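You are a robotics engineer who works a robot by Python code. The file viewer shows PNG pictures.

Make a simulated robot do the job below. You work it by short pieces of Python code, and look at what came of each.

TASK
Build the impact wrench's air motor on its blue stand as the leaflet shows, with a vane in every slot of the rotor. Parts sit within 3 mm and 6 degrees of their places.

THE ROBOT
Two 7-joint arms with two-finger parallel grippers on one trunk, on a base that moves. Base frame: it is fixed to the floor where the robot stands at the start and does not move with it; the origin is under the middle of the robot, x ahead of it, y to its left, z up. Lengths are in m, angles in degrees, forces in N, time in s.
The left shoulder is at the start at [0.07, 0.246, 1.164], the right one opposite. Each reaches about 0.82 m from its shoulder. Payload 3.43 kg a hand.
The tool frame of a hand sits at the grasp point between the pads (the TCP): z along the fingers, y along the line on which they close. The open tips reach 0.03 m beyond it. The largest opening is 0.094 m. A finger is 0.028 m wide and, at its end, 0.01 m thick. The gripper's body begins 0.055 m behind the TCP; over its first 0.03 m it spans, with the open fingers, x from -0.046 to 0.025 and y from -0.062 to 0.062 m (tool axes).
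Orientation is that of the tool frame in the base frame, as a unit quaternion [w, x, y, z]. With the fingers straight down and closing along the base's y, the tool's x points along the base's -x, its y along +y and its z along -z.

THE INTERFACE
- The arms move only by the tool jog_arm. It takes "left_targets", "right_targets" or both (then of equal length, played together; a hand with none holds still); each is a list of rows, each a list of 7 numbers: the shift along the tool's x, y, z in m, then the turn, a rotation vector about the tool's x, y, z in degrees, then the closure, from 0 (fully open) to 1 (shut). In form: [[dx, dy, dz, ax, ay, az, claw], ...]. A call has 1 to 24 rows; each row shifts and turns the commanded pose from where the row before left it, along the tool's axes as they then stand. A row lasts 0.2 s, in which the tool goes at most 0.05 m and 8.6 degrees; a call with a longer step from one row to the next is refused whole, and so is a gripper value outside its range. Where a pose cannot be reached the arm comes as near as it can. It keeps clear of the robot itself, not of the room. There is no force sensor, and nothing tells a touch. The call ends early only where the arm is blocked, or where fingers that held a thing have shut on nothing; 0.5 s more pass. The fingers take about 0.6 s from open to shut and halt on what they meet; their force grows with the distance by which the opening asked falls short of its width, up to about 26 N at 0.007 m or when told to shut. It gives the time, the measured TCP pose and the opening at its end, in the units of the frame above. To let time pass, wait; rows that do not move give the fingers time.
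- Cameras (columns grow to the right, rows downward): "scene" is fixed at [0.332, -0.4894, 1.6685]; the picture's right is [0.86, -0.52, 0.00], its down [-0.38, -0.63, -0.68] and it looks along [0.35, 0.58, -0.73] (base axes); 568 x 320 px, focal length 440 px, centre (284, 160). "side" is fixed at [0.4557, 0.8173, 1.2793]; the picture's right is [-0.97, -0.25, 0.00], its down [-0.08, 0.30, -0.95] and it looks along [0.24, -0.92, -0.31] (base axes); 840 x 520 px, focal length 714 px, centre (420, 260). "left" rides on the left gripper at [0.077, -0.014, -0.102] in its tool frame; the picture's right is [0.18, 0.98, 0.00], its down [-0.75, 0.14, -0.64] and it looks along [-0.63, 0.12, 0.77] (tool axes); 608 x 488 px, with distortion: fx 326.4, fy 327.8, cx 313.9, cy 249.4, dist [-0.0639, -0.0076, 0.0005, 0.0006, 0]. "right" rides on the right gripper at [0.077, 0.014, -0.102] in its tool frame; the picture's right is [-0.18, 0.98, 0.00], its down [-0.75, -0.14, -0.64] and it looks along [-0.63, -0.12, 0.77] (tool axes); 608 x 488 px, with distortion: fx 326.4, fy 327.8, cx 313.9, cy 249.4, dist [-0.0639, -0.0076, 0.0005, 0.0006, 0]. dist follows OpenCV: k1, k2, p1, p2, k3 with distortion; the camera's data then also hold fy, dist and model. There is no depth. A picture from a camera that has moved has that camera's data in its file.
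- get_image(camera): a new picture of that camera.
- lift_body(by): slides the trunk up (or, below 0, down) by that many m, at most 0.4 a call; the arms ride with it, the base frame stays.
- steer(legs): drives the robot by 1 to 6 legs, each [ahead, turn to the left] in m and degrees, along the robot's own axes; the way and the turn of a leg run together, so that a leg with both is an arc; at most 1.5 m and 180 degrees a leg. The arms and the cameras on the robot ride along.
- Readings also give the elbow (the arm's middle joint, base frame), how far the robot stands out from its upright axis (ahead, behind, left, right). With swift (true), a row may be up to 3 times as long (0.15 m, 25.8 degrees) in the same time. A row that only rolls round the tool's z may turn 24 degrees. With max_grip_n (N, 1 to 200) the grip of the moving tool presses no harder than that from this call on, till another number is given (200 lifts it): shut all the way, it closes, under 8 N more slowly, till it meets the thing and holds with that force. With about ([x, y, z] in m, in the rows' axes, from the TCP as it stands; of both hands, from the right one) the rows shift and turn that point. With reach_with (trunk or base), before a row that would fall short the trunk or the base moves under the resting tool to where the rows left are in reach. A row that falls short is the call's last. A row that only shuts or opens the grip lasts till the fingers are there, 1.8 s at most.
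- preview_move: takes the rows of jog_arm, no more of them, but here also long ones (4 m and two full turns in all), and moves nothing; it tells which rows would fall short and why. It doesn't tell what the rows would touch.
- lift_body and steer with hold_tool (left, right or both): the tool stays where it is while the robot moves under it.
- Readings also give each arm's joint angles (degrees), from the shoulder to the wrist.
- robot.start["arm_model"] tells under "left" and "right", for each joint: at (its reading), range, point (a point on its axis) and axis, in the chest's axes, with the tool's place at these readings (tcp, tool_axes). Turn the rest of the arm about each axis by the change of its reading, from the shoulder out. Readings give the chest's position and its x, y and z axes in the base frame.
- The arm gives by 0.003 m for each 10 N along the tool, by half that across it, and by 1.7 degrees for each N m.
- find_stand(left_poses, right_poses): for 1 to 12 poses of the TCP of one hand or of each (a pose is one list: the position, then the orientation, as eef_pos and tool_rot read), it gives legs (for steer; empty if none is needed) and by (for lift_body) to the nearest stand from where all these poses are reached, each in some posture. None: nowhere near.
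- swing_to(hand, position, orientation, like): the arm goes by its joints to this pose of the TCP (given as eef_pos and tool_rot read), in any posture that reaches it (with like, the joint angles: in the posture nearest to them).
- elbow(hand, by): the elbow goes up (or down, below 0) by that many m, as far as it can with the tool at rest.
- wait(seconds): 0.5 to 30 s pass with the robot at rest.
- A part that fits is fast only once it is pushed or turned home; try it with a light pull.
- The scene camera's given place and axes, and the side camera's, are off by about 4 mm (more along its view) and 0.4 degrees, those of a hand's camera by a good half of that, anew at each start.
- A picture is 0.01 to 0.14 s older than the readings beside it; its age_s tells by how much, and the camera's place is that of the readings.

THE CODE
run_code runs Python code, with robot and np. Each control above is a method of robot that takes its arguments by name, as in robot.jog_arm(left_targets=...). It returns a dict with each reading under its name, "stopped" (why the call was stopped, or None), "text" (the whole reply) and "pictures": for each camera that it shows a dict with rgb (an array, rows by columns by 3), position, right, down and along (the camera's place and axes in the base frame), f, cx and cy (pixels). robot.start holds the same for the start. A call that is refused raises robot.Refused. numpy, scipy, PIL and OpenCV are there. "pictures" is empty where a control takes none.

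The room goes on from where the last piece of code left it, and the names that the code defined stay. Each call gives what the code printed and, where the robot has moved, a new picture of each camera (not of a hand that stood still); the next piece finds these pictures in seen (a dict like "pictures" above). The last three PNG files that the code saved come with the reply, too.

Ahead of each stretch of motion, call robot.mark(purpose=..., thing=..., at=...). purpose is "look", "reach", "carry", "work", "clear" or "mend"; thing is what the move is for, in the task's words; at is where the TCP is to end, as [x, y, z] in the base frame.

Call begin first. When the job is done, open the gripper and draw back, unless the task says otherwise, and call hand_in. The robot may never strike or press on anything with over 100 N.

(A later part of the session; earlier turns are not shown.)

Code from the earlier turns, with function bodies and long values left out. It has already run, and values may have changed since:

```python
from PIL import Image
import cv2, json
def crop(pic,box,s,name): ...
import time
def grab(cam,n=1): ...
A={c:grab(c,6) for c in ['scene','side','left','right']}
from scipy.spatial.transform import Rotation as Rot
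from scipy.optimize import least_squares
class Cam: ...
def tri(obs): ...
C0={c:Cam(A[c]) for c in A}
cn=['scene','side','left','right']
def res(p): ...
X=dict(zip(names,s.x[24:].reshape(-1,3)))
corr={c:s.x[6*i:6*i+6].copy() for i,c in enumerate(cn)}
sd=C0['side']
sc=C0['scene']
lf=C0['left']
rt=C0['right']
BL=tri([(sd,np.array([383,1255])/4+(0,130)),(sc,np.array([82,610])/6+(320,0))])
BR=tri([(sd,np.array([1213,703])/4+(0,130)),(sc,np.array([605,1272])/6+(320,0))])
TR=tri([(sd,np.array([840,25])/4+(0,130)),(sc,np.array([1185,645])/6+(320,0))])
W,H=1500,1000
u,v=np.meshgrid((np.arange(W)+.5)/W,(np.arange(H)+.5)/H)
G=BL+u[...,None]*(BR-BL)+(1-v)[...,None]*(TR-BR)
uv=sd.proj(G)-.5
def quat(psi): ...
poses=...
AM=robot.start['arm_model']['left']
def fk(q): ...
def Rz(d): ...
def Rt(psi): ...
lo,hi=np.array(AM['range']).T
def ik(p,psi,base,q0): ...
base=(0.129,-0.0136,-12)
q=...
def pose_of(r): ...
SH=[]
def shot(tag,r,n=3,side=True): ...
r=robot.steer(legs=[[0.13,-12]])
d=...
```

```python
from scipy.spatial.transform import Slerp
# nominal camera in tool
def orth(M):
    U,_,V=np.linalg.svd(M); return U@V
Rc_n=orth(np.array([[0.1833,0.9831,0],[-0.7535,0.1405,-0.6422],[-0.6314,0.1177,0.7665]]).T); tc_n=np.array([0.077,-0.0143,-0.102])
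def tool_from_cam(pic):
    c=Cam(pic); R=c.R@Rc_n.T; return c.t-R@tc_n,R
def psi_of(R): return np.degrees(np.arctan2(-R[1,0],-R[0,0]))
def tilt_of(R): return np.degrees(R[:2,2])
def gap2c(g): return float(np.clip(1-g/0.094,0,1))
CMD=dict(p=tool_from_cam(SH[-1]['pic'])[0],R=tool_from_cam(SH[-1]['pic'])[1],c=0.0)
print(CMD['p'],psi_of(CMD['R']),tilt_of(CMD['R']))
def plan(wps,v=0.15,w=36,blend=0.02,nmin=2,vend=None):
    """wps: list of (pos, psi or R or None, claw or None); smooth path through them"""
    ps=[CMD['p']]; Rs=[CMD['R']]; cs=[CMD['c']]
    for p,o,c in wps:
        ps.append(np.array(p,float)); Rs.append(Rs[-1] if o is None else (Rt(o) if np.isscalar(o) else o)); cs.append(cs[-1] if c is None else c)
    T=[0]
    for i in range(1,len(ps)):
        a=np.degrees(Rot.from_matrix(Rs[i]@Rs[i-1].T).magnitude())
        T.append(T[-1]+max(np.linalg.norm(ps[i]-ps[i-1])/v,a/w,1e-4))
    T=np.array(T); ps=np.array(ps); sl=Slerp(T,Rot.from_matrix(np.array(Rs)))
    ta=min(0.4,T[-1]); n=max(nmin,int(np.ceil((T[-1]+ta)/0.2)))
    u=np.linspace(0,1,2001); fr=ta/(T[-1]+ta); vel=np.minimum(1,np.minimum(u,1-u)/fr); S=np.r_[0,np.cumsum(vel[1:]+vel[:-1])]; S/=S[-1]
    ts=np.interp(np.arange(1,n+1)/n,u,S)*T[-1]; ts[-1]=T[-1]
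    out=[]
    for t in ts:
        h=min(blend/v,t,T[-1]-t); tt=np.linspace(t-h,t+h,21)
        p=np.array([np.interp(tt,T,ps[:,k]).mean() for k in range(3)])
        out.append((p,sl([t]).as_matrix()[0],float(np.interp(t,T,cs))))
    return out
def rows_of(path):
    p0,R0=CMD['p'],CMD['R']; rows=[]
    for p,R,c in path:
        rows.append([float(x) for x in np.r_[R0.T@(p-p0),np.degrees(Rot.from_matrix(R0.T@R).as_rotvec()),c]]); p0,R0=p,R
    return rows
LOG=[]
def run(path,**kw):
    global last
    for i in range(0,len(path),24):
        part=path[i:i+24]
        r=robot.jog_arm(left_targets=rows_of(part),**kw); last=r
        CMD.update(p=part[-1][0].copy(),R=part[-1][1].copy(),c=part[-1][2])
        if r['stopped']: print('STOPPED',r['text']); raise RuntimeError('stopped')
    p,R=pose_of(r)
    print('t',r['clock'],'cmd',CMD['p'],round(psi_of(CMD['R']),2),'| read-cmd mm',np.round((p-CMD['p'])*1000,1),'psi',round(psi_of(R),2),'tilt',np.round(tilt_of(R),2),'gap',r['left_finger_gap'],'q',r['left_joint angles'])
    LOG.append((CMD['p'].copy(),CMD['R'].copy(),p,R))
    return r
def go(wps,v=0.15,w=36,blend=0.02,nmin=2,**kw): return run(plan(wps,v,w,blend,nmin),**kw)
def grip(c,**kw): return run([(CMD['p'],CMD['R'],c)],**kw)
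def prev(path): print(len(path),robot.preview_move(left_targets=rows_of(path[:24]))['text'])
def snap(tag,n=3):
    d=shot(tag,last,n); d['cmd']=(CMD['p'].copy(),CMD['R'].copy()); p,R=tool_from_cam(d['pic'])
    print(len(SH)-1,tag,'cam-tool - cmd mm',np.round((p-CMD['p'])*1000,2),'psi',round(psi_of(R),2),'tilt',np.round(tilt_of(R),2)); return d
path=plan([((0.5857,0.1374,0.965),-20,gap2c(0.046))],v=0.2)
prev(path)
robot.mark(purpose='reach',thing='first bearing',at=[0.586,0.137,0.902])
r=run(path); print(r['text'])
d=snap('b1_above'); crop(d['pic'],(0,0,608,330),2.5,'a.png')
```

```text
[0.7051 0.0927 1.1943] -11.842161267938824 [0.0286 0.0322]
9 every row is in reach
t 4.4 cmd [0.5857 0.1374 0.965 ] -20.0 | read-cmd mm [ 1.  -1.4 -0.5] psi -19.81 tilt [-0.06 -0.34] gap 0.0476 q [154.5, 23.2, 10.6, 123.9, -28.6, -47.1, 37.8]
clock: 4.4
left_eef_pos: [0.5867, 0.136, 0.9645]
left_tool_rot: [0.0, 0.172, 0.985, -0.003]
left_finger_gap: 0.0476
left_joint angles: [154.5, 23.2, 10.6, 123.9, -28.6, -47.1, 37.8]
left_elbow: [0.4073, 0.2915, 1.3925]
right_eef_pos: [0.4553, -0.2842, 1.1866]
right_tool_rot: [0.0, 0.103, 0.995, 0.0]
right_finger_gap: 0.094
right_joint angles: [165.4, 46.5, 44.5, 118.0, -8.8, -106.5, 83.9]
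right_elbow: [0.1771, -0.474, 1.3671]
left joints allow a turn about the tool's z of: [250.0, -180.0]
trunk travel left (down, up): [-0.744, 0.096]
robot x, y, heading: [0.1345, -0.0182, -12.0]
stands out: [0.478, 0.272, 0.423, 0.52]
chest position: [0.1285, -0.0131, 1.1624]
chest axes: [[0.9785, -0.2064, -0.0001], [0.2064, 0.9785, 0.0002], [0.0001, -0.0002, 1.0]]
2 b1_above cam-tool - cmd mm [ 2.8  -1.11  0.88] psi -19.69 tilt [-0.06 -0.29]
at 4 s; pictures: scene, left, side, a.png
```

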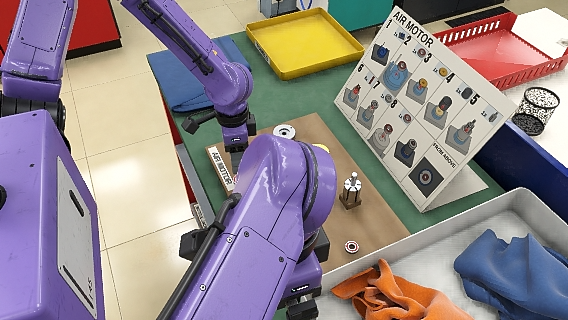

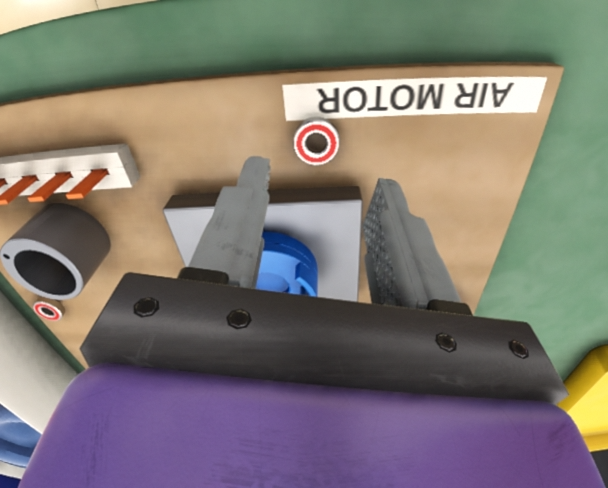

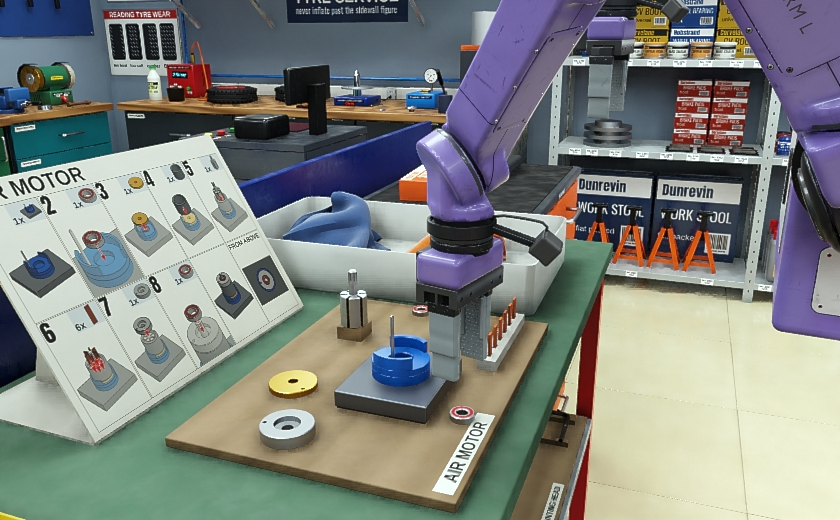

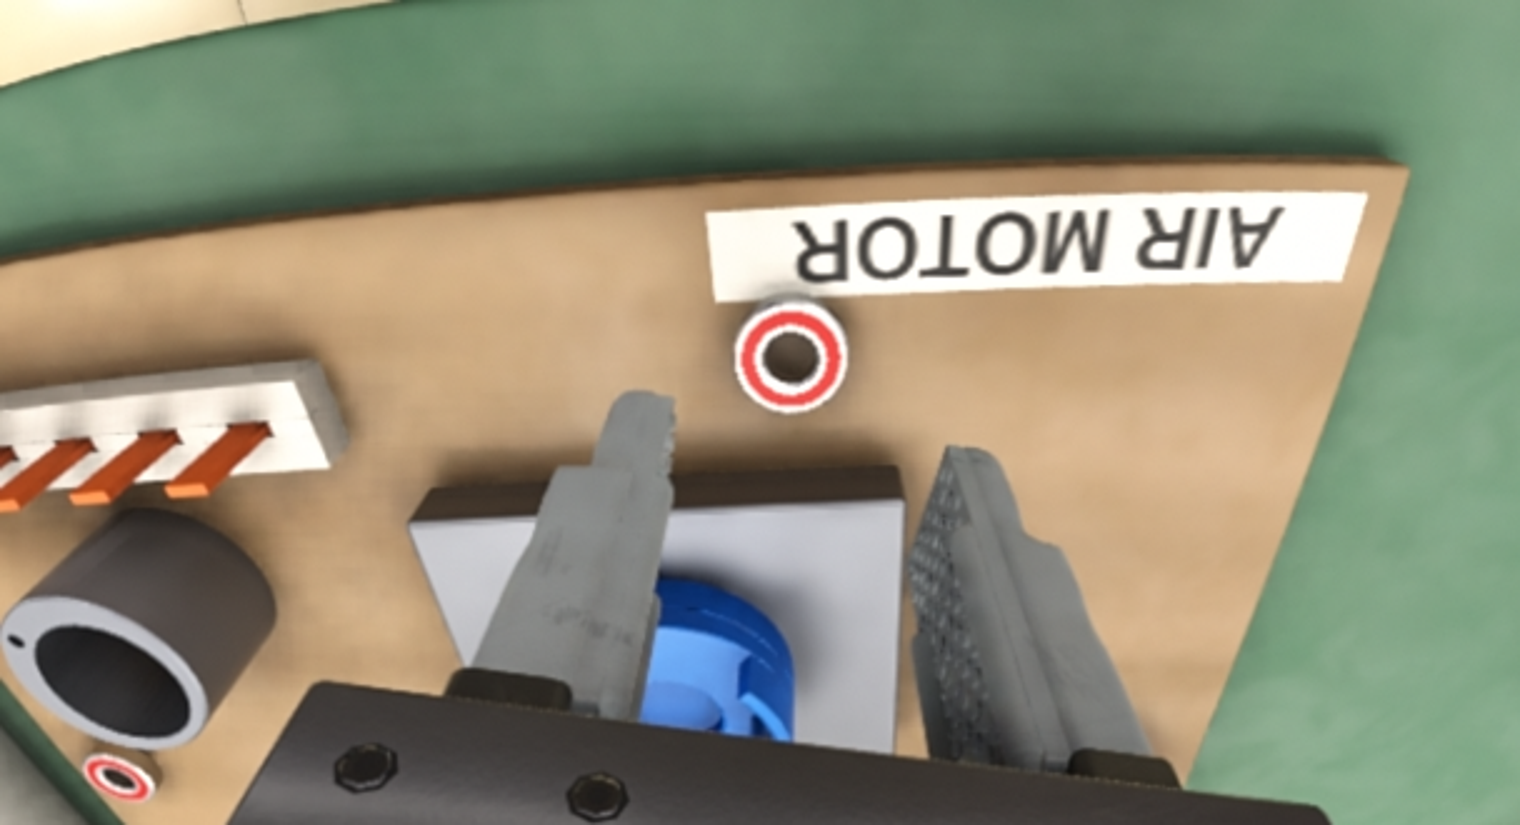

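```python
from scipy.ndimage import map_coordinates, gaussian_filter, gaussian_filter1d
from PIL import ImageDraw
# ---- units: mm, deg ----
PRM={}; PRI={}
def par(n,v,s,m=None): PRM[n]=float(v); PRI[n]=(float(v if m is None else m),s)
for n,v,s_ in [('bd.hx',160,5),('bd.hy',220,5),('lb.x0',-153,5),('lb.x1',-130,5),('lb.y0',75,5),('lb.y1',213,5),
 ('st.hx',55,1),('st.hy',65,1),('st.h',20,1),('st.R',33,2),('st.zs',42,3),('st.rp',13.5,1),('st.dp',8,1),('st.ri',29,1),('st.zw',56,3),('st.pin',24,1),('st.px',0,.05),('st.rpin',2,.3),('st.zp',102,2),
 ('br.R',13,.5),('br.h',8,1),('br.r',5.5,1),('br.r1',8,1),('br.r2',11,1),
 ('bs.R',28,1),('bs.h',6,1.5),('bs.r',5.5,1),('bs.rh',2.5,.5),('pin.d',24,1),
 ('cy.R',28,1),('cy.h',42,2),('cy.r',20.5,1),('cy.e',3,1),('cy.rh',2.5,.5),
 ('en.R',28,1),('en.h',14,2),('en.rp',13.5,1),('en.dp',8,1.5),('en.r',5.5,1),('en.rh',2.5,.5),
 ('ro.R',17,1),('ro.h',42,2),('ro.rs',5,.5),('ro.ls',33,2),('ro.w',3.8,1),('ro.r0',7,1),
 ('rk.hx',12,1),('rk.hy',82,2),('rk.h',12,1.5),('va.t',3,.5),('va.w',10,1),('va.h',41,.01)]: par(n,v,s_)
def boxtop(hx,hy,z,pre='',m=2,cx=0,cy=0):
    return {pre+'n':('l',(cx-hx,cy-hy+m,z),(cx-hx,cy+hy-m,z)),pre+'f':('l',(cx+hx,cy-hy+m,z),(cx+hx,cy+hy-m,z)),pre+'r':('l',(cx-hx+m,cy-hy,z),(cx+hx-m,cy-hy,z)),pre+'l':('l',(cx-hx+m,cy+hy,z),(cx+hx-m,cy+hy,z))}
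def circ(x,y,z,r,a0=0,a1=360): return ('c',x,y,z,r,a0,a1)
def sil(n,x,y,z0,z1,r): return {n+'A':('s',x,y,z0,z1,r,1),n+'B':('s',x,y,z0,z1,r,-1)}
def feats(ty,P):
    if ty=='bd':
        f=boxtop(P['bd.hx'],P['bd.hy'],0,m=4); del f['n']
        f.update(boxtop((P['lb.x1']-P['lb.x0'])/2,(P['lb.y1']-P['lb.y0'])/2,0.3,'lb',2,(P['lb.x1']+P['lb.x0'])/2,(P['lb.y1']+P['lb.y0'])/2)); return f
    if ty=='st':
        f=boxtop(P['st.hx'],P['st.hy'],P['st.h'],m=3); zs=P['st.zs']; zw=P['st.zw']; R=P['st.R']
        f.update(pocket=circ(0,0,zs,P['st.rp']),seatF=circ(0,0,zs,R,-32,32),seatN=circ(0,0,zs,R,148,212),wLo=circ(0,0,zw,R,48,132),wRo=circ(0,0,zw,R,228,312),wLi=circ(0,0,zw,P['st.ri'],48,132),wRi=circ(0,0,zw,P['st.ri'],228,312))
        f.update(sil('pin',P['st.px'],P['st.pin'],zw+4,P['st.zp']-5,P['st.rpin'])); f.update(sil('s',0,0,P['st.h']+3,zs-2,R)); return f
    if ty=='br':
        h=P['br.h']; return dict(R=circ(0,0,h,P['br.R']),r=circ(0,0,h,P['br.r']),r1=circ(0,0,h,P['br.r1']),r2=circ(0,0,h,P['br.r2']))
    if ty=='bs':
        h=P['bs.h']; return dict(R=circ(0,0,h,P['bs.R']),r=circ(0,0,h,P['bs.r']),hole=circ(0,P['pin.d'],h,P['bs.rh']))
    if ty=='cy':
        h=P['cy.h']; f=dict(R=circ(0,0,h,P['cy.R']),r=circ(0,-P['cy.e'],h,P['cy.r']),hole=circ(0,P['pin.d'],h,P['cy.rh'])); f.update(sil('s',0,0,3,h-3,P['cy.Rs'])); return f
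    if ty=='en':
        h=P['en.h']; return dict(R=circ(0,0,h,P['en.R']),rp=circ(0,0,h,P['en.rp']),r=circ(0,0,h-P['en.dp'],P['en.r']),hole=circ(0,P['pin.d'],h,P['en.rh']))
    if ty=='ro':
        h=P['ro.h']; R=P['ro.R']; w=P['ro.w']/2; r0=P['ro.r0']; f=dict(top=circ(0,0,h+P['ro.ls'],P['ro.rt'])); f.update(sil('sh',0,0,h+3,h+P['ro.ls']-3,P['ro.rs']))
        for k in range(6):
            a=np.radians(60*k); c,s=np.cos(a),np.sin(a); f['R%d'%k]=circ(0,0,h,R,60*k+12,60*k+48)
            for sg in(1,-1): f['sl%d%+d'%(k,sg)]=('l',((r0+1.5)*c-sg*w*s,(r0+1.5)*s+sg*w*c,h),((R-1.5)*c-sg*w*s,(R-1.5)*s+sg*w*c,h))
        return f
    if ty=='rk': return boxtop(P['rk.hx'],P['rk.hy'],P['rk.h'])
    if ty=='va': return boxtop(P['va.w']/2,P['va.t']/2,P['va.h'],m=.9)
par('cy.Rs',28,1); par('ro.rt',4.7,.5)
def inside(ty,P,X):
    x,y,z=X[...,0],X[...,1],X[...,2]; r=np.hypot(x,y)
    if ty=='bd': return z<-1
    if ty=='st':
        return ((abs(x)<P['st.hx'])&(abs(y)<P['st.hy'])&(z<P['st.h']))|((r<P['st.R'])&(z<P['st.zs'])&~((r<P['st.rp'])&(z>P['st.zs']-P['st.dp'])))|((r<P['st.R'])&(r>P['st.ri'])&(z<P['st.zw'])&(abs(y)>.8*abs(x)))|((np.hypot(x,y-P['st.pin'])<P['st.rpin'])&(z<P['st.zp']))
    if ty=='br': return (r<P['br.R'])&(r>P['br.r'])&(z>0)&(z<P['br.h'])
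    if ty=='bs': return (r<P['bs.R'])&(z>0)&(z<P['bs.h'])
    if ty=='cy': return (r<P['cy.R'])&(z>0)&(z<P['cy.h'])&(np.hypot(x,y+P['cy.e'])>P['cy.r'])
    if ty=='en': return (r<P['en.R'])&(z>0)&(z<P['en.h'])&~((r<P['en.rp'])&(z>P['en.h']-P['en.dp']))
    if ty=='ro': return ((r<P['ro.R'])&(z>0)&(z<P['ro.h']))|((r<P['ro.rs'])&(z>-14)&(z<P['ro.h']+P['ro.ls']))
    if ty=='rk': return (abs(x)<P['rk.hx'])&(abs(y)<P['rk.hy'])&(z<P['rk.h'])
    if ty=='va': return (abs(x)<P['va.w']/2)&(abs(y)<P['va.t']/2)&(z<P['va.h'])&(z>0)
def in_hand(X,gap,cam):
    x,y,z=X[...,0],abs(X[...,1])-gap/2,X[...,2]
    m=(abs(x)<15)&(y>-.5)&(((z>-30.5)&(z<0)&(y<12))|((z>-5)&(z<60)&(y<21)))
    if cam!='left': m|=((x>-28)&(x<48)&(abs(X[...,1])<65)&(z>55)&(z<260))|((x>-105)&(x<0)&(abs(X[...,1]+14)<25)&(z>85)&(z<150))
    return m
INST={}
def inst(key,ty,parent,x,y,z,yaw,s=(3,3,1,5),st=0.001,zref=None):
    INST[key]=dict(ty=ty,parent=parent,zref=zref)
    for n,v,s_ in zip(['x','y','z','a','rx','ry'],[x,y,z,yaw,0,0],list(s)+[st,st]): par(key+'.'+n,v,s_)
def rv(v):
    return cv2.Rodrigues(np.radians(np.array(v,float)))[0]
def pose6(P,k): return rv([P[k+'.rx'],P[k+'.ry'],0])@rv([0,0,P[k+'.a']]),np.array([P[k+'.x'],P[k+'.y'],P[k+'.z']])
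def wpose(P,key,v=None):
    I=INST[key]; R,t=pose6(P,key)
    if I['zref']: t[2]+=P[I['zref']]
    if I['parent']=='W': return R,t
    Rp,tp=pose6(P,v['h']) if I['parent']=='H' else wpose(P,I['parent'],v)
    return Rp@R,Rp@t+tp
FL=np.diag([-1,1,-1.])
CK=['tx','ty','tz','wx','wy','wz']
def vcam(P,v):
    c=v['C']; k=v['cam']; e=np.array([P[k+'.'+n] for n in CK])
    if k=='left':
        Rh,th=pose6(P,v['h']); c.R=Rh@FL@Rc_n@rv(e[3:]); c.t=th+Rh@FL@(tc_n*1000+e[:3])
    else: c.R=c.R0@rv(e[3:]); c.t=c.t0*1000+c.R0@e[:3]
    return c
for k in cn:
    for i,n in enumerate(CK):
        sg=(3.5 if i<3 else .3)*(1 if k in('side','scene') else .55)
        par(k+'.'+n,0 if k=='left' else (corr[k][i]*1000 if i<3 else np.degrees(corr[k][i])),sg,0)
    par(k+'.bias',0,.2)
def fpts(f,t,cl):
    if f[0]=='c':
        a=np.radians(f[5]+t*(f[6]-f[5])); return np.stack([f[1]+f[4]*np.cos(a),f[2]+f[4]*np.sin(a),f[3]+0*a],-1)
    if f[0]=='l': return np.array(f[1])+t[:,None]*(np.array(f[2])-np.array(f[1]))
    dx,dy=cl[0]-f[1],cl[1]-f[2]; a=np.arctan2(dy,dx)+f[6]*np.arccos(min(1,f[5]/np.hypot(dx,dy)))
    return np.stack([f[1]+f[5]*np.cos(a)+0*t,f[2]+f[5]*np.sin(a)+0*t,f[3]+t*(f[4]-f[3])],-1)
inst('bd0','bd','W',697.5,47.7,869,-6,s=(5,5,5,2))
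Z=dict(zref='bd0.z')
inst('st0','st','W',667.7,90.7,0,-6,s=(5,5,.001,2),**Z)
inst('b10','br','W',585.7,137.4,0,0,s=(5,5,.3,.001),**Z); inst('b20','br','W',703.2,-146.7,0,0,s=(5,5,.001,.001),**Z)
inst('bs0','bs','W',794.9,114.2,0,51.4,s=(5,5,.001,9),**Z)
ce=sd.onz(np.array([229,694])/4+(230,250),.8827); cc=sc.onz(np.array([598,745])/6+(200,100),.912); print(ce,cc)
inst('en0','en','W',ce[0]*1e3,ce[1]*1e3,0,np.degrees(np.arctan2(*(X['endpin']-ce)[1::-1]))-90,s=(5,5,.001,9),**Z)
inst('cy0','cy','W',cc[0]*1e3,cc[1]*1e3,0,np.degrees(np.arctan2(*(X['cylpin']-cc)[1::-1]))-90,s=(5,5,.001,9),**Z)
for p in [(320,738),(362,742),(383,780),(303,765)]:
    q=lf.onz(np.array(p)/3.5,.93)-X['rotortop']; print(np.hypot(*q[:2]),np.degrees(np.arctan2(q[1],q[0]))%60)
inst('ro0','ro','W',773.5,-46.5,19,15,s=(5,5,3,20),**Z)
inst('rk0','rk','W',570.2,-64.5,0,-6,s=(5,5,.001,2),**Z)
par('rk.pitch',26.2,1)
for i in range(6): inst('v%d0'%(i+1),'va','rk0',0,(2.5-i)*26.2,1.5,90,s=(.4,.7,1.5,2))
STATE=['bd0','st0','b10','b20','bs0','en0','cy0','ro0','rk0']+['v%d0'%i for i in range(1,7)]
VIEWS={}
BODY=np.array([(40,335),(75,250),(138,256),(138,268),(500,308),(545,308),(570,390),(608,400),(608,488),(0,488),(0,440)],np.int32)
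MASK=np.zeros((488,608),np.uint8); cv2.fillPoly(MASK,[BODY],1)
def addview(name,cam,pic,h=None,gap=94,state=None):
    VIEWS[name]=dict(name=name,cam=cam,C=Cam(pic),img=pic.get('fl',pic['rgb'].astype(float)).astype(np.float32),rgb=pic['rgb'],h=h,gap=gap,state=list(state or STATE),obs={},skip=set()); return VIEWS[name]
def addshot(i,side=False):
    d=SH[i]; p1,R1=tool_from_cam(d['pic']); p2,R2=d['pose']; p=(p1+p2)/2*1000; R=orth(R1+R2)@FL; a=np.degrees(np.arctan2(R[1,0],R[0,0])); w=np.degrees(Rot.from_matrix(R@Rz(-a)).as_rotvec())
    h='h%d'%i
    for n,v,s_ in zip(['x','y','z','a','rx','ry'],[*p,a,w[0],w[1]],[.5,.5,.5,.08,.08,.08]): par(h+'.'+n,v,s_)
    if side: addview('S%d'%i,'side',d['side'],h,d['gap']*1000)
    return addview('L%d'%i,'left',d['pic'],h,d['gap']*1000)
def occluded(v,Xw,c,margin):
    d=c.t-Xw; L=np.linalg.norm(d,axis=1,keepdims=True); d=d/L
    ss=np.r_[np.arange(1.2,30,1.2),np.arange(30,260,2.5)]
    def test(X0,ss):
        Q=X0[:,None,:]+d[:,None,:]*np.minimum(ss[None,:],L-20)[:,:,None]; o=np.zeros(len(Q),bool)
        for k in v['state']:
            R,t=wpose(PRM,k,v); o|=inside(INST[k]['ty'],PRM,(Q-t)@R).any(1)
        if v['h']:
            R,t=pose6(PRM,v['h']); o|=in_hand((Q-t)@R,v['gap'],v['cam']).any(1)
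        return o
    o=test(Xw,ss); m=margin*L/c.fx; sf=ss[ss>4+4*m.mean()]
    for ax in (c.R[:,0],-c.R[:,0],c.R[:,1],-c.R[:,1]): o|=test(Xw+m*ax,sf)
    return o
def samples(v,k,step=3.,margin=1.5):
    c=vcam(PRM,v); R,t=wpose(PRM,k,v); cl=(c.t-t)@R; F=feats(INST[k]['ty'],PRM); H_,W_=v['img'].shape[:2]
    nm=[];T=[];XW=[];UV=[];N=[]
    for n,f in F.items():
        if (k,n) in v['skip'] or k in v['skip']: continue
        Xw=fpts(f,np.linspace(0,1,13),cl)@R.T+t; dist=np.linalg.norm(Xw-c.t,axis=1).mean()
        Y=(Xw-c.t)/np.linalg.norm(Xw-c.t,axis=1,keepdims=True); Lp=np.linalg.norm(np.diff(Y,axis=0),axis=1).sum()*c.fx
        if Lp<1.5: continue
        m=int(np.clip(Lp/step,16 if f[0]=='c' and f[6]-f[5]>300 else 3,48)); tt=(np.arange(m)+.5)/m
        Xw=fpts(f,tt,cl)@R.T+t; Y=(Xw-c.t)@c.R; ok=(Y[:,2]>20)&(np.hypot(Y[:,0],Y[:,1])<1.45*Y[:,2])
        uv=c.proj(Xw); tg=c.proj(fpts(f,tt+1e-3,cl)@R.T+t)-uv; tg/=np.linalg.norm(tg,axis=1,keepdims=True)+1e-12
        ok&=(uv[:,0]>5)&(uv[:,1]>5)&(uv[:,0]<W_-5)&(uv[:,1]<H_-5)
        if v['cam']=='left': ok[ok]&=MASK[uv[ok,1].astype(int),uv[ok,0].astype(int)]==0
        nm+=[n]*ok.sum(); T.append(tt[ok]); XW.append(Xw[ok]); UV.append(uv[ok]); N.append(np.stack([tg[ok,1],-tg[ok,0]],1))
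    if not nm: return None
    nm=np.array(nm);T=np.concatenate(T);XW=np.concatenate(XW);UV=np.concatenate(UV);N=np.concatenate(N)
    ok=~occluded(v,XW,c,margin)
    if not ok.any(): return None
    return nm[ok],T[ok],UV[ok],N[ok]
def extract(v,w=2.5,keys=None,thr=7):
    for k in (keys or v['state']):
        if k not in v['state']: continue
        v['obs'].pop(k,None); S=samples(v,k)
        if S is None: continue
        nm,T,UV,N=S; s=np.arange(-w-2,w+2.01,.125); tg=np.stack([-N[:,1],N[:,0]],1); pr=0
        for o in(-.6,0,.6):
            Q=UV[:,None,:]+N[:,None,:]*s[None,:,None]+o*tg[:,None,:]-.5
            pr=pr+np.stack([map_coordinates(v['img'][...,ch],[Q[...,1],Q[...,0]],order=1,mode='nearest') for ch in range(3)],-1)/3
        g3=gaussian_filter1d(pr,4.5,axis=1,order=1)*8; g=np.sqrt((g3**2).mean(-1))
        pk=np.zeros_like(g,bool); pk[:,1:-1]=(g[:,1:-1]>g[:,:-2])&(g[:,1:-1]>=g[:,2:]); pk&=(abs(s)<=w)[None]
        sc_=np.where(pk,g*np.exp(-.5*(s/(.8*w))**2),0); j=sc_.argmax(1); ii=np.arange(len(j)); j=np.clip(j,1,len(s)-2); ok=(sc_[ii,j]>0)&(g[ii,j]>thr)
        a,b,c_=g[ii,j-1],g[ii,j],g[ii,j+1]; e=s[j]+.125*np.clip(.5*(a-c_)/(a-2*b+c_-1e-9),-1,1)
        if ok.sum()<2: continue
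        sg=g3[ii,j].mean(-1)/(b+1e-9); cnt={n:(nm[ok]==n).sum() for n in set(nm[ok])}
        nm=nm[ok]; order=list(dict.fromkeys(nm))
        wt=np.minimum(1,b[ok]/25)/(.2*np.sqrt(1+np.array([cnt[n] for n in nm])/5))
        if INST[k]['ty'] in('bd','rk'): wt=wt*.6
        v['obs'][k]=dict(nm=nm,grp=[(n,T[ok][nm==n]) for n in order],uv=(UV+N*e[:,None])[ok],N=N[ok],sg=sg[ok],w=wt)
class Tr(dict):
    def __init__(s,*a): super().__init__(*a); s.used=set()
    def __getitem__(s,k): s.used.add(k); return dict.__getitem__(s,k)
def bres(P,v,k):
    o=v['obs'][k]; c=vcam(P,v); R,t=wpose(P,k,v); cl=(c.t-t)@R; F=feats(INST[k]['ty'],P)
    Xl=np.concatenate([fpts(F[n],tt,cl) for n,tt in o['grp']])
    return ((c.proj(Xl@R.T+t)-o['uv'])*o['N']).sum(1)-P[v['cam']+'.bias']*o['sg']
EXTRA=[]
COV={}
def solve(vs,free=None,it=3,cs=.35):
    bl=[((lambda P,v=v,k=k:bres(P,v,k)),v['obs'][k]['w'],True) for v in vs for k in v['obs']]+[(f,1.,False) for f in EXTRA]
    deps=[]
    for f,_,_ in bl:
        T=Tr(PRM); f(T); deps.append([n for n in T.used if PRI[n][1]>.011 and (free is None or free(n))])
    nms=sorted(set(sum(deps,[]))); ix={n:i for i,n in enumerate(nms)}; Js=None
    for it_ in range(it*2):
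        Hs=np.diag([1/PRI[n][1]**2 for n in nms]); g=np.array([(PRM[n]-PRI[n][0])/PRI[n][1]**2 for n in nms])
        newJ=it_ in(0,3)
        if newJ: Js=[None]*len(bl)
        for bi,((f,w,rob),dp) in enumerate(zip(bl,deps)):
            if not dp: continue
            r=f(PRM)
            if newJ:
                J=np.empty((len(r),len(dp)))
                for j,n in enumerate(dp):
                    o=PRM[n]; PRM[n]=o+.01; J[:,j]=(f(PRM)-r)/.01; PRM[n]=o
                Js[bi]=J
            J=Js[bi]; W=w**2/(1+(r/cs)**2) if rob else np.ones(len(r)); I=[ix[n] for n in dp]
            Hs[np.ix_(I,I)]+=J.T@(J*W[:,None]); g[I]+=J.T@(W*r)
        dx=-np.linalg.solve(Hs,g)
        for n,e in zip(nms,dx): PRM[n]+=e
    Ci=np.linalg.inv(Hs); COV.update(zip(nms,np.sqrt(np.diag(Ci)))); COV['_']=(nms,Ci)
def rms(v): return {k:(len(v['obs'][k]['w']),round(float(np.median(abs(bres(PRM,v,k)))),2)) for k in v['obs']}
def overlay(v,box,s,name,keys=None,obs=True,gam=1):
    rgb=(255*(v['rgb']/255.)**gam).astype(np.uint8)
    im=Image.fromarray(rgb).crop(box); im=im.resize((int(im.width*s),int(im.height*s)),Image.BICUBIC); D=ImageDraw.Draw(im)
    for k in (keys if keys is not None else v['state']):
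        S=samples(v,k,step=1.5,margin=0.01)
        if S is not None:
            for u in (S[2]-box[:2])*s: D.ellipse([u[0]-1.3,u[1]-1.3,u[0]+1.3,u[1]+1.3],fill=(0,255,0))
        if obs and k in v['obs']:
            for u in (v['obs'][k]['uv']-box[:2])*s: D.ellipse([u[0]-1,u[1]-1,u[0]+1,u[1]+1],fill=(255,0,255))
    im.save(name); return im
def show(*pre):
    for p in pre: print(p,{n[len(p)+1:]:(round(PRM[n],2),round(float(COV.get(n,0)),2)) for n in PRM if n.startswith(p+'.') and PRI[n][1]>.011}.__repr__().replace('np.float64',''))
for i in range(3): addshot(i,side=(i==0))
addview('C0','scene',A['scene'])
t=time.time(); vs=list(VIEWS.values())
for w,cs in[(4,1.5),(3,.8),(2,.4),(1.5,.3)]:
    for v in vs: extract(v,w if v['cam']=='left' else max(1.2,w/2))
    solve(vs,cs=cs)
print(time.time()-t)
for v in vs: print(v['name'],rms(v))
show('left','side','scene','bd','lb','st','br','bs','cy','en','ro','rk','va','pin',*STATE,'h0','h1','h2')
overlay(VIEWS['L2'],(0,40,600,330),2.5,'a.png'); overlay(VIEWS['S0'],(230,250,560,500),4.5,'b.png'); overlay(VIEWS['L0'],(0,0,380,290),4,'c.png')
```

```text
[0.7561 0.2155 0.8827] [ 0.6262 -0.0648  0.912 ]
0.016842775231297395 19.83090223924586
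0.02028960641510513 26.05404505545505
0.01610746632195305 26.684359896987374
0.01624870397616142 26.697381988968857
5.547010898590088
S0 {'bd0': (155, 0.06), 'st0': (137, 0.1), 'b10': (67, 0.25), 'b20': (62, 0.27), 'bs0': (62, 0.14), 'en0': (78, 0.15), 'cy0': (75, 0.15), 'ro0': (70, 0.26), 'rk0': (27, 0.04), 'v10': (6, 0.06), 'v20': (6, 0.13), 'v30': (6, 0.08), 'v40': (6, 0.08), 'v50': (6, 0.11), 'v60': (5, 0.05)}
L0 {'bd0': (185, 0.07), 'st0': (127, 0.1), 'b10': (69, 0.1), 'b20': (64, 0.26), 'bs0': (54, 0.11), 'en0': (77, 0.15), 'cy0': (72, 0.27), 'ro0': (66, 0.24), 'rk0': (50, 0.09), 'v10': (6, 0.09), 'v20': (6, 0.06), 'v30': (6, 0.09), 'v40': (6, 0.13), 'v50': (6, 0.24)}
L1 {'bd0': (110, 0.07), 'st0': (159, 0.12), 'b20': (64, 0.16), 'bs0': (72, 0.14), 'en0': (82, 0.12), 'cy0': (29, 0.1), 'ro0': (32, 0.21)}
L2 {'bd0': (143, 0.11), 'st0': (65, 0.13), 'b10': (115, 0.32), 'b20': (36, 0.28), 'cy0': (59, 0.11), 'rk0': (42, 0.08), 'v10': (6, 0.09), 'v20': (6, 0.06)}
C0 {'bd0': (159, 0.07), 'st0': (97, 0.12), 'b10': (64, 0.22), 'b20': (64, 0.13), 'bs0': (51, 0.22), 'en0': (64, 0.13), 'cy0': (62, 0.14), 'ro0': (64, 0.16), 'rk0': (42, 0.23), 'v10': (6, 0.09), 'v20': (6, 0.53), 'v30': (6, 0.56), 'v40': (5, 0.45), 'v50': (5, 0.35), 'v60': (6, 0.7)}
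left {'tx': ((-0.31), 1.05), 'ty': ((-0.52), 1.04), 'tz': ((-1.0), 1.49), 'wx': ((-0.02), 0.07), 'wy': ((-0.11), 0.08), 'wz': ((-0.11), 0.09), 'bias': ((0.43), 0.03)}
side {'tx': ((0.5), 1.66), 'ty': ((3.07), 1.56), 'tz': ((4.29), 1.68), 'wx': ((0.0), 0.04), 'wy': ((-0.23), 0.1), 'wz': ((0.24), 0.06), 'bias': ((0.3), 0.03)}
scene {'tx': ((-0.47), 1.74), 'ty': ((-0.4), 1.71), 'tz': ((0.87), 1.81), 'wx': ((-0.2), 0.07), 'wy': ((0.09), 0.09), 'wz': ((-0.05), 0.09), 'bias': ((0.25), 0.02)}
bd {'hx': ((160.13), 2.56), 'hy': ((218.29), 0.4)}
lb {'x0': ((-151.97), 2.52), 'x1': ((-132.17), 2.52), 'y0': ((78.84), 0.31), 'y1': ((209.5), 0.43)}
st {'hx': ((53.75), 0.12), 'hy': ((63.51), 0.13), 'h': ((20.67), 0.16), 'R': ((33.8), 0.08), 'zs': ((42.32), 0.18), 'rp': ((15.61), 0.1), 'dp': (8.0, 0.0), 'ri': ((30.77), 0.09), 'zw': ((56.26), 0.18), 'pin': ((24.94), 0.3), 'px': ((-0.01), 0.05), 'rpin': ((2.47), 0.11), 'zp': ((102.0), 2.0)}
br {'R': ((13.41), 0.06), 'h': ((7.44), 0.19), 'r': ((6.49), 0.07), 'r1': ((6.5), 0.06), 'r2': ((12.03), 0.06)}
bs {'R': ((27.98), 0.12), 'h': ((8.27), 0.21), 'r': ((6.25), 0.11), 'rh': ((2.6), 0.11)}
cy {'R': ((26.92), 0.12), 'h': ((44.1), 0.2), 'r': ((21.98), 0.08), 'e': ((4.92), 0.12), 'rh': ((3.26), 0.14), 'Rs': ((27.23), 0.12)}
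en {'R': ((28.13), 0.11), 'h': ((14.31), 0.21), 'rp': ((14.78), 0.12), 'dp': ((5.85), 0.18), 'r': ((6.32), 0.1), 'rh': ((2.55), 0.1)}
ro {'R': ((17.95), 0.09), 'h': ((42.2), 1.67), 'rs': ((6.27), 0.11), 'ls': ((32.79), 0.18), 'w': ((4.53), 0.14), 'r0': ((7.0), 1.0), 'rt': ((5.18), 0.15)}
rk {'hx': ((11.68), 0.08), 'hy': ((81.63), 0.23), 'h': ((13.6), 0.3), 'pitch': (26.2, 0.0)}
va {'t': ((2.33), 0.08), 'w': ((10.01), 1.0)}
pin {'d': ((23.75), 0.12)}
bd0 {'x': ((696.33), 2.61), 'y': ((47.16), 1.11), 'z': ((871.51), 1.64), 'a': ((-6.03), 0.11)}
st0 {'x': ((667.26), 1.06), 'y': ((90.28), 1.05), 'a': ((-5.97), 0.12)}
b10 {'x': ((585.18), 1.04), 'y': ((136.55), 1.03), 'z': ((0.17), 0.18)}
b20 {'x': ((703.48), 1.16), 'y': ((-146.1), 1.15)}
bs0 {'x': ((793.69), 1.16), 'y': ((113.97), 1.13), 'a': ((51.76), 0.41)}
en0 {'x': ((756.08), 1.14), 'y': ((212.89), 1.13), 'a': ((-79.95), 0.41)}
cy0 {'x': ((625.6), 1.08), 'y': ((-65.02), 1.07), 'a': ((-225.59), 0.43)}
ro0 {'x': ((773.38), 1.15), 'y': ((-46.4), 1.13), 'z': ((19.46), 1.67), 'a': ((24.35), 0.29)}
rk0 {'x': ((570.8), 1.06), 'y': ((-65.36), 1.08), 'a': ((-5.95), 0.14)}
v10 {'x': ((0.1), 0.26), 'y': ((65.5), 0.7), 'z': ((1.92), 0.52), 'a': ((89.9), 1.17)}
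v20 {'x': ((0.03), 0.26), 'y': ((39.3), 0.7), 'z': ((1.96), 0.55), 'a': ((90.52), 1.2)}
v30 {'x': ((0.06), 0.27), 'y': ((13.1), 0.7), 'z': ((2.03), 0.65), 'a': ((89.98), 1.58)}
v40 {'x': ((0.09), 0.27), 'y': ((-13.1), 0.7), 'z': ((1.94), 0.64), 'a': ((89.64), 1.61)}
v50 {'x': ((0.26), 0.29), 'y': ((-39.29), 0.7), 'z': ((1.63), 0.72), 'a': ((90.22), 1.68)}
v60 {'x': ((0.56), 0.34), 'y': ((-65.49), 0.7), 'z': ((2.11), 0.78), 'a': ((90.26), 1.87)}
h0 {'x': ((542.86), 0.39), 'y': ((221.65), 0.38), 'z': ((1194.73), 0.36), 'a': ((0.06), 0.05), 'rx': ((-0.06), 0.05), 'ry': ((-0.06), 0.06)}
h1 {'x': ((705.18), 0.38), 'y': ((92.71), 0.36), 'z': ((1194.59), 0.34), 'a': ((-11.87), 0.05), 'rx': ((-0.03), 0.05), 'ry': ((-0.1), 0.06)}
h2 {'x': ((587.23), 0.37), 'y': ((136.17), 0.36), 'z': ((964.92), 0.4), 'a': ((-19.78), 0.05), 'rx': ((-0.29), 0.05), 'ry': ((0.17), 0.06)}
at 4 s; pictures: a.png, b.png, c.png
```

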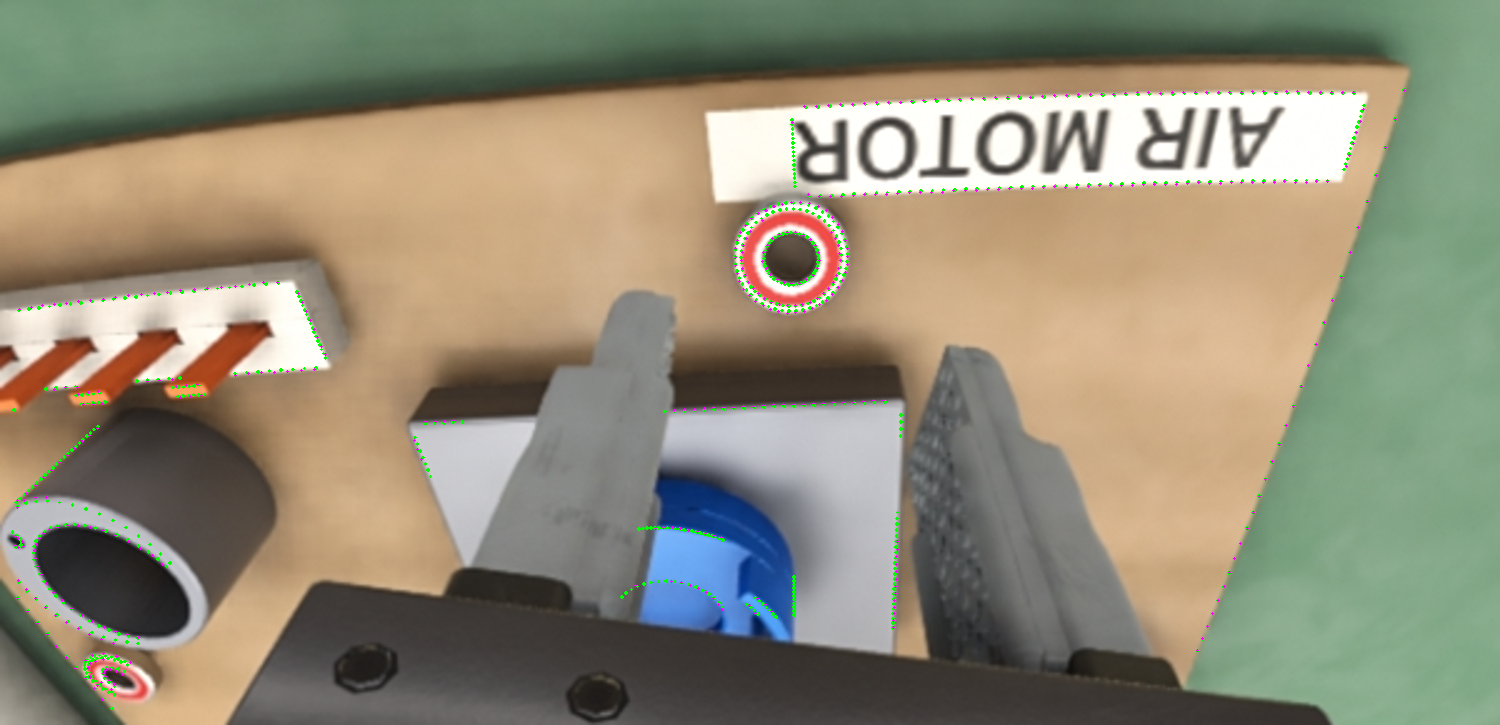

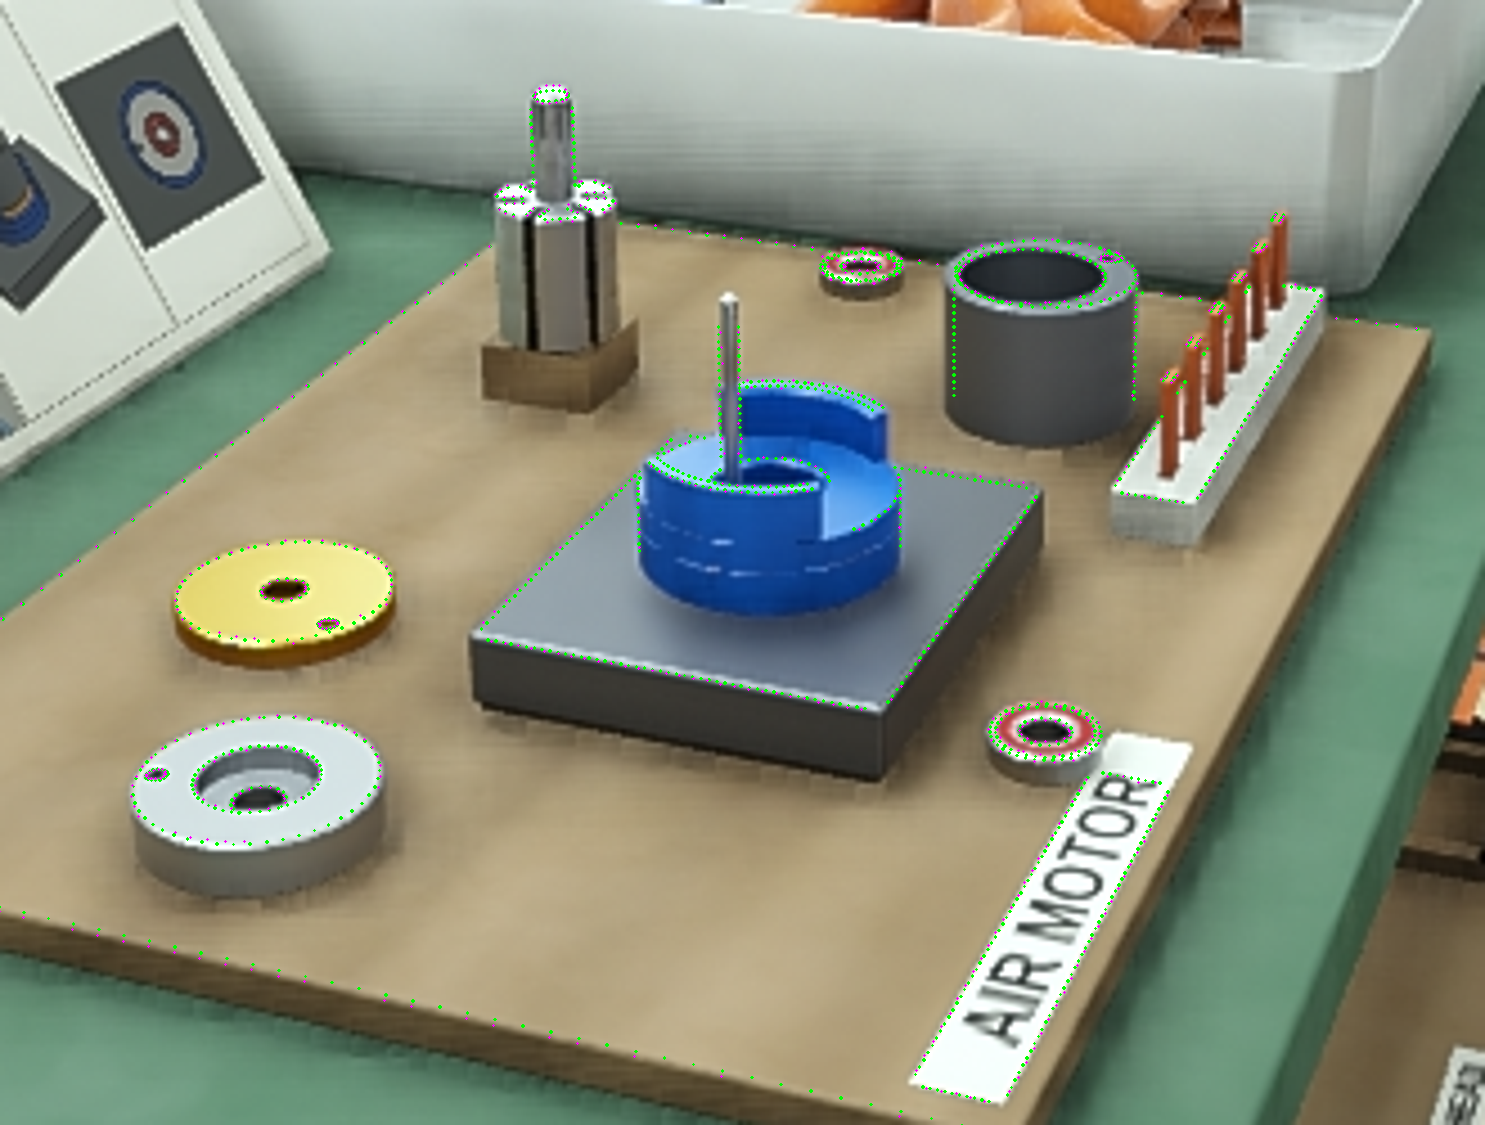

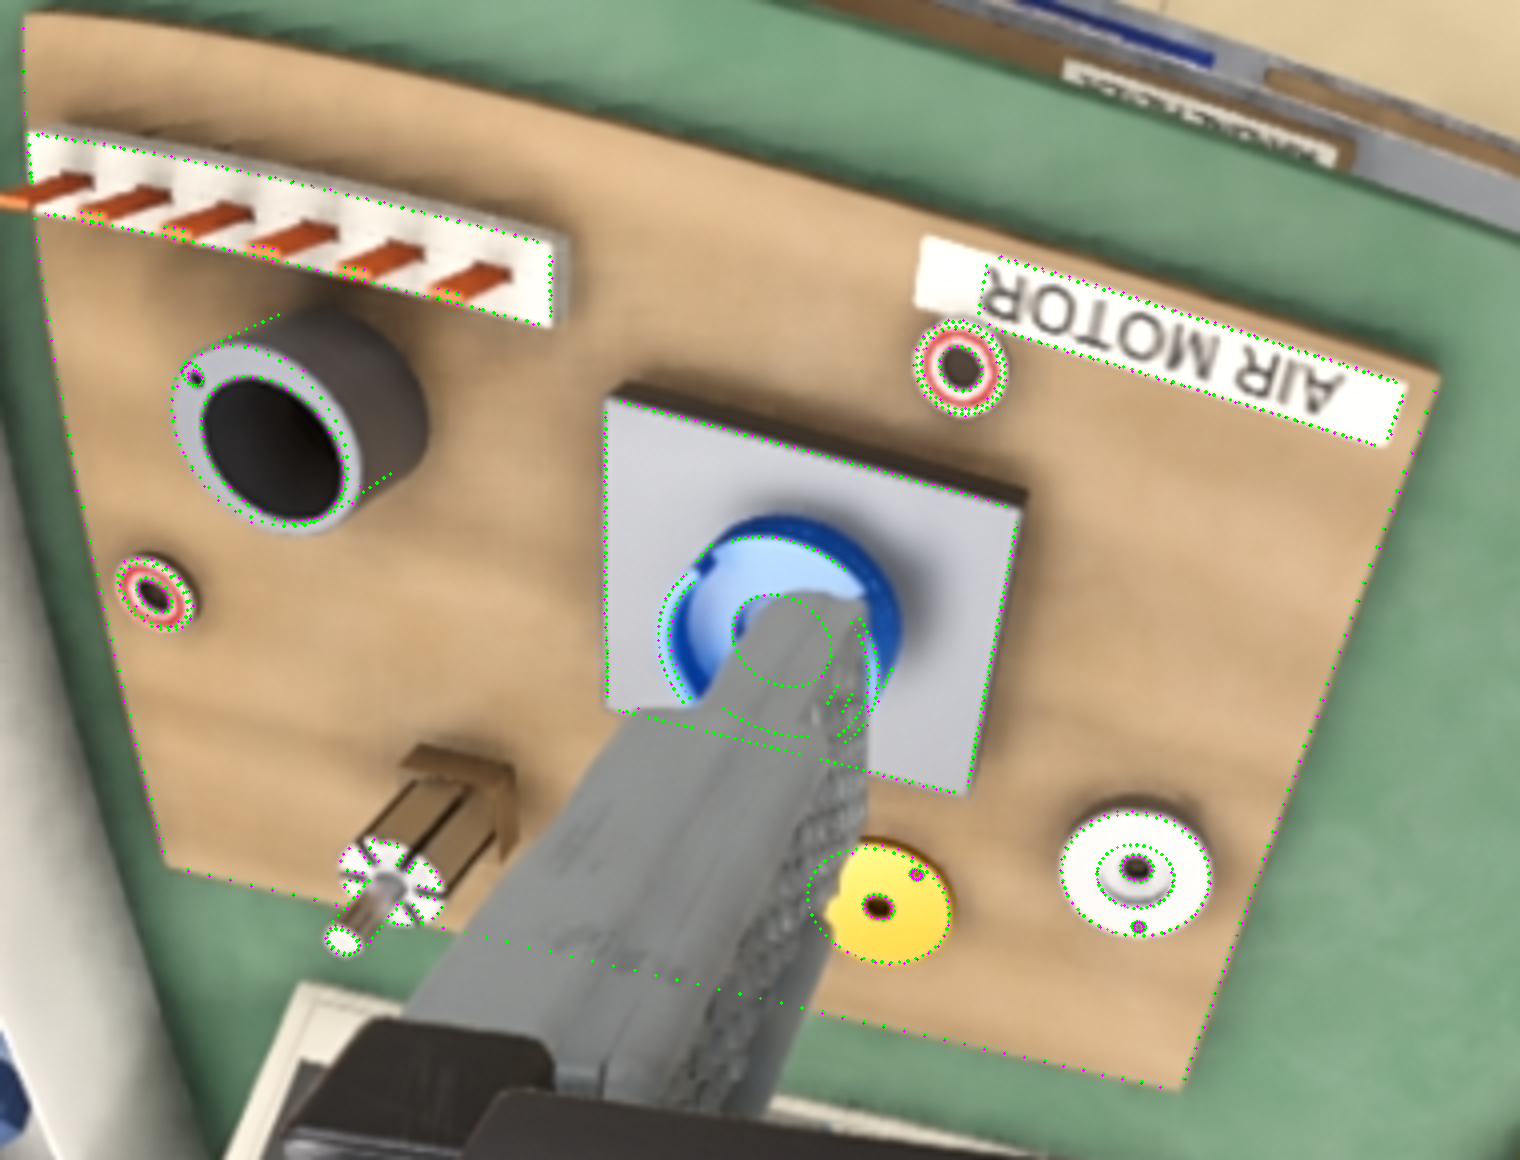

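```python
def fingerbox(v,s=8,name='a.png',box=(230,140,440,260)):
    im=Image.fromarray(v['rgb']).crop(box); im=im.resize((int(im.width*s),int(im.height*s)),Image.BICUBIC); D=ImageDraw.Draw(im)
    c=vcam(PRM,v); R,t=pose6(PRM,v['h'])
    for sg in(1,-1):
        g=v['gap']/2
        for ln in ([(-14,g,0),(-14,g,-30),(14,g,-30),(14,g,0)],[(-14,g,-30),(-14,g+10,-30),(-14,g+10,0)],[(-14,g+10,-30),(14,g+10,-30),(14,g+10,0)]):
            u=(c.proj((np.array(ln)*[1,sg,1])@R.T+t)-box[:2])*s; D.line([tuple(x) for x in u],fill=(255,0,0))
    im.save(name)
fingerbox(VIEWS['L2'],7)
addview('S2','side',SH[2]['side'],'h2',47.6); addview('S1','side',SH[1]['side'],'h1',94)
fingerbox(VIEWS['S2'],12,'b.png',(410,300,510,400))
fingerbox(VIEWS['S1'],11,'c.png',(300,60,420,160))
```

```text
at 4 s; pictures: a.png, b.png, c.png
```

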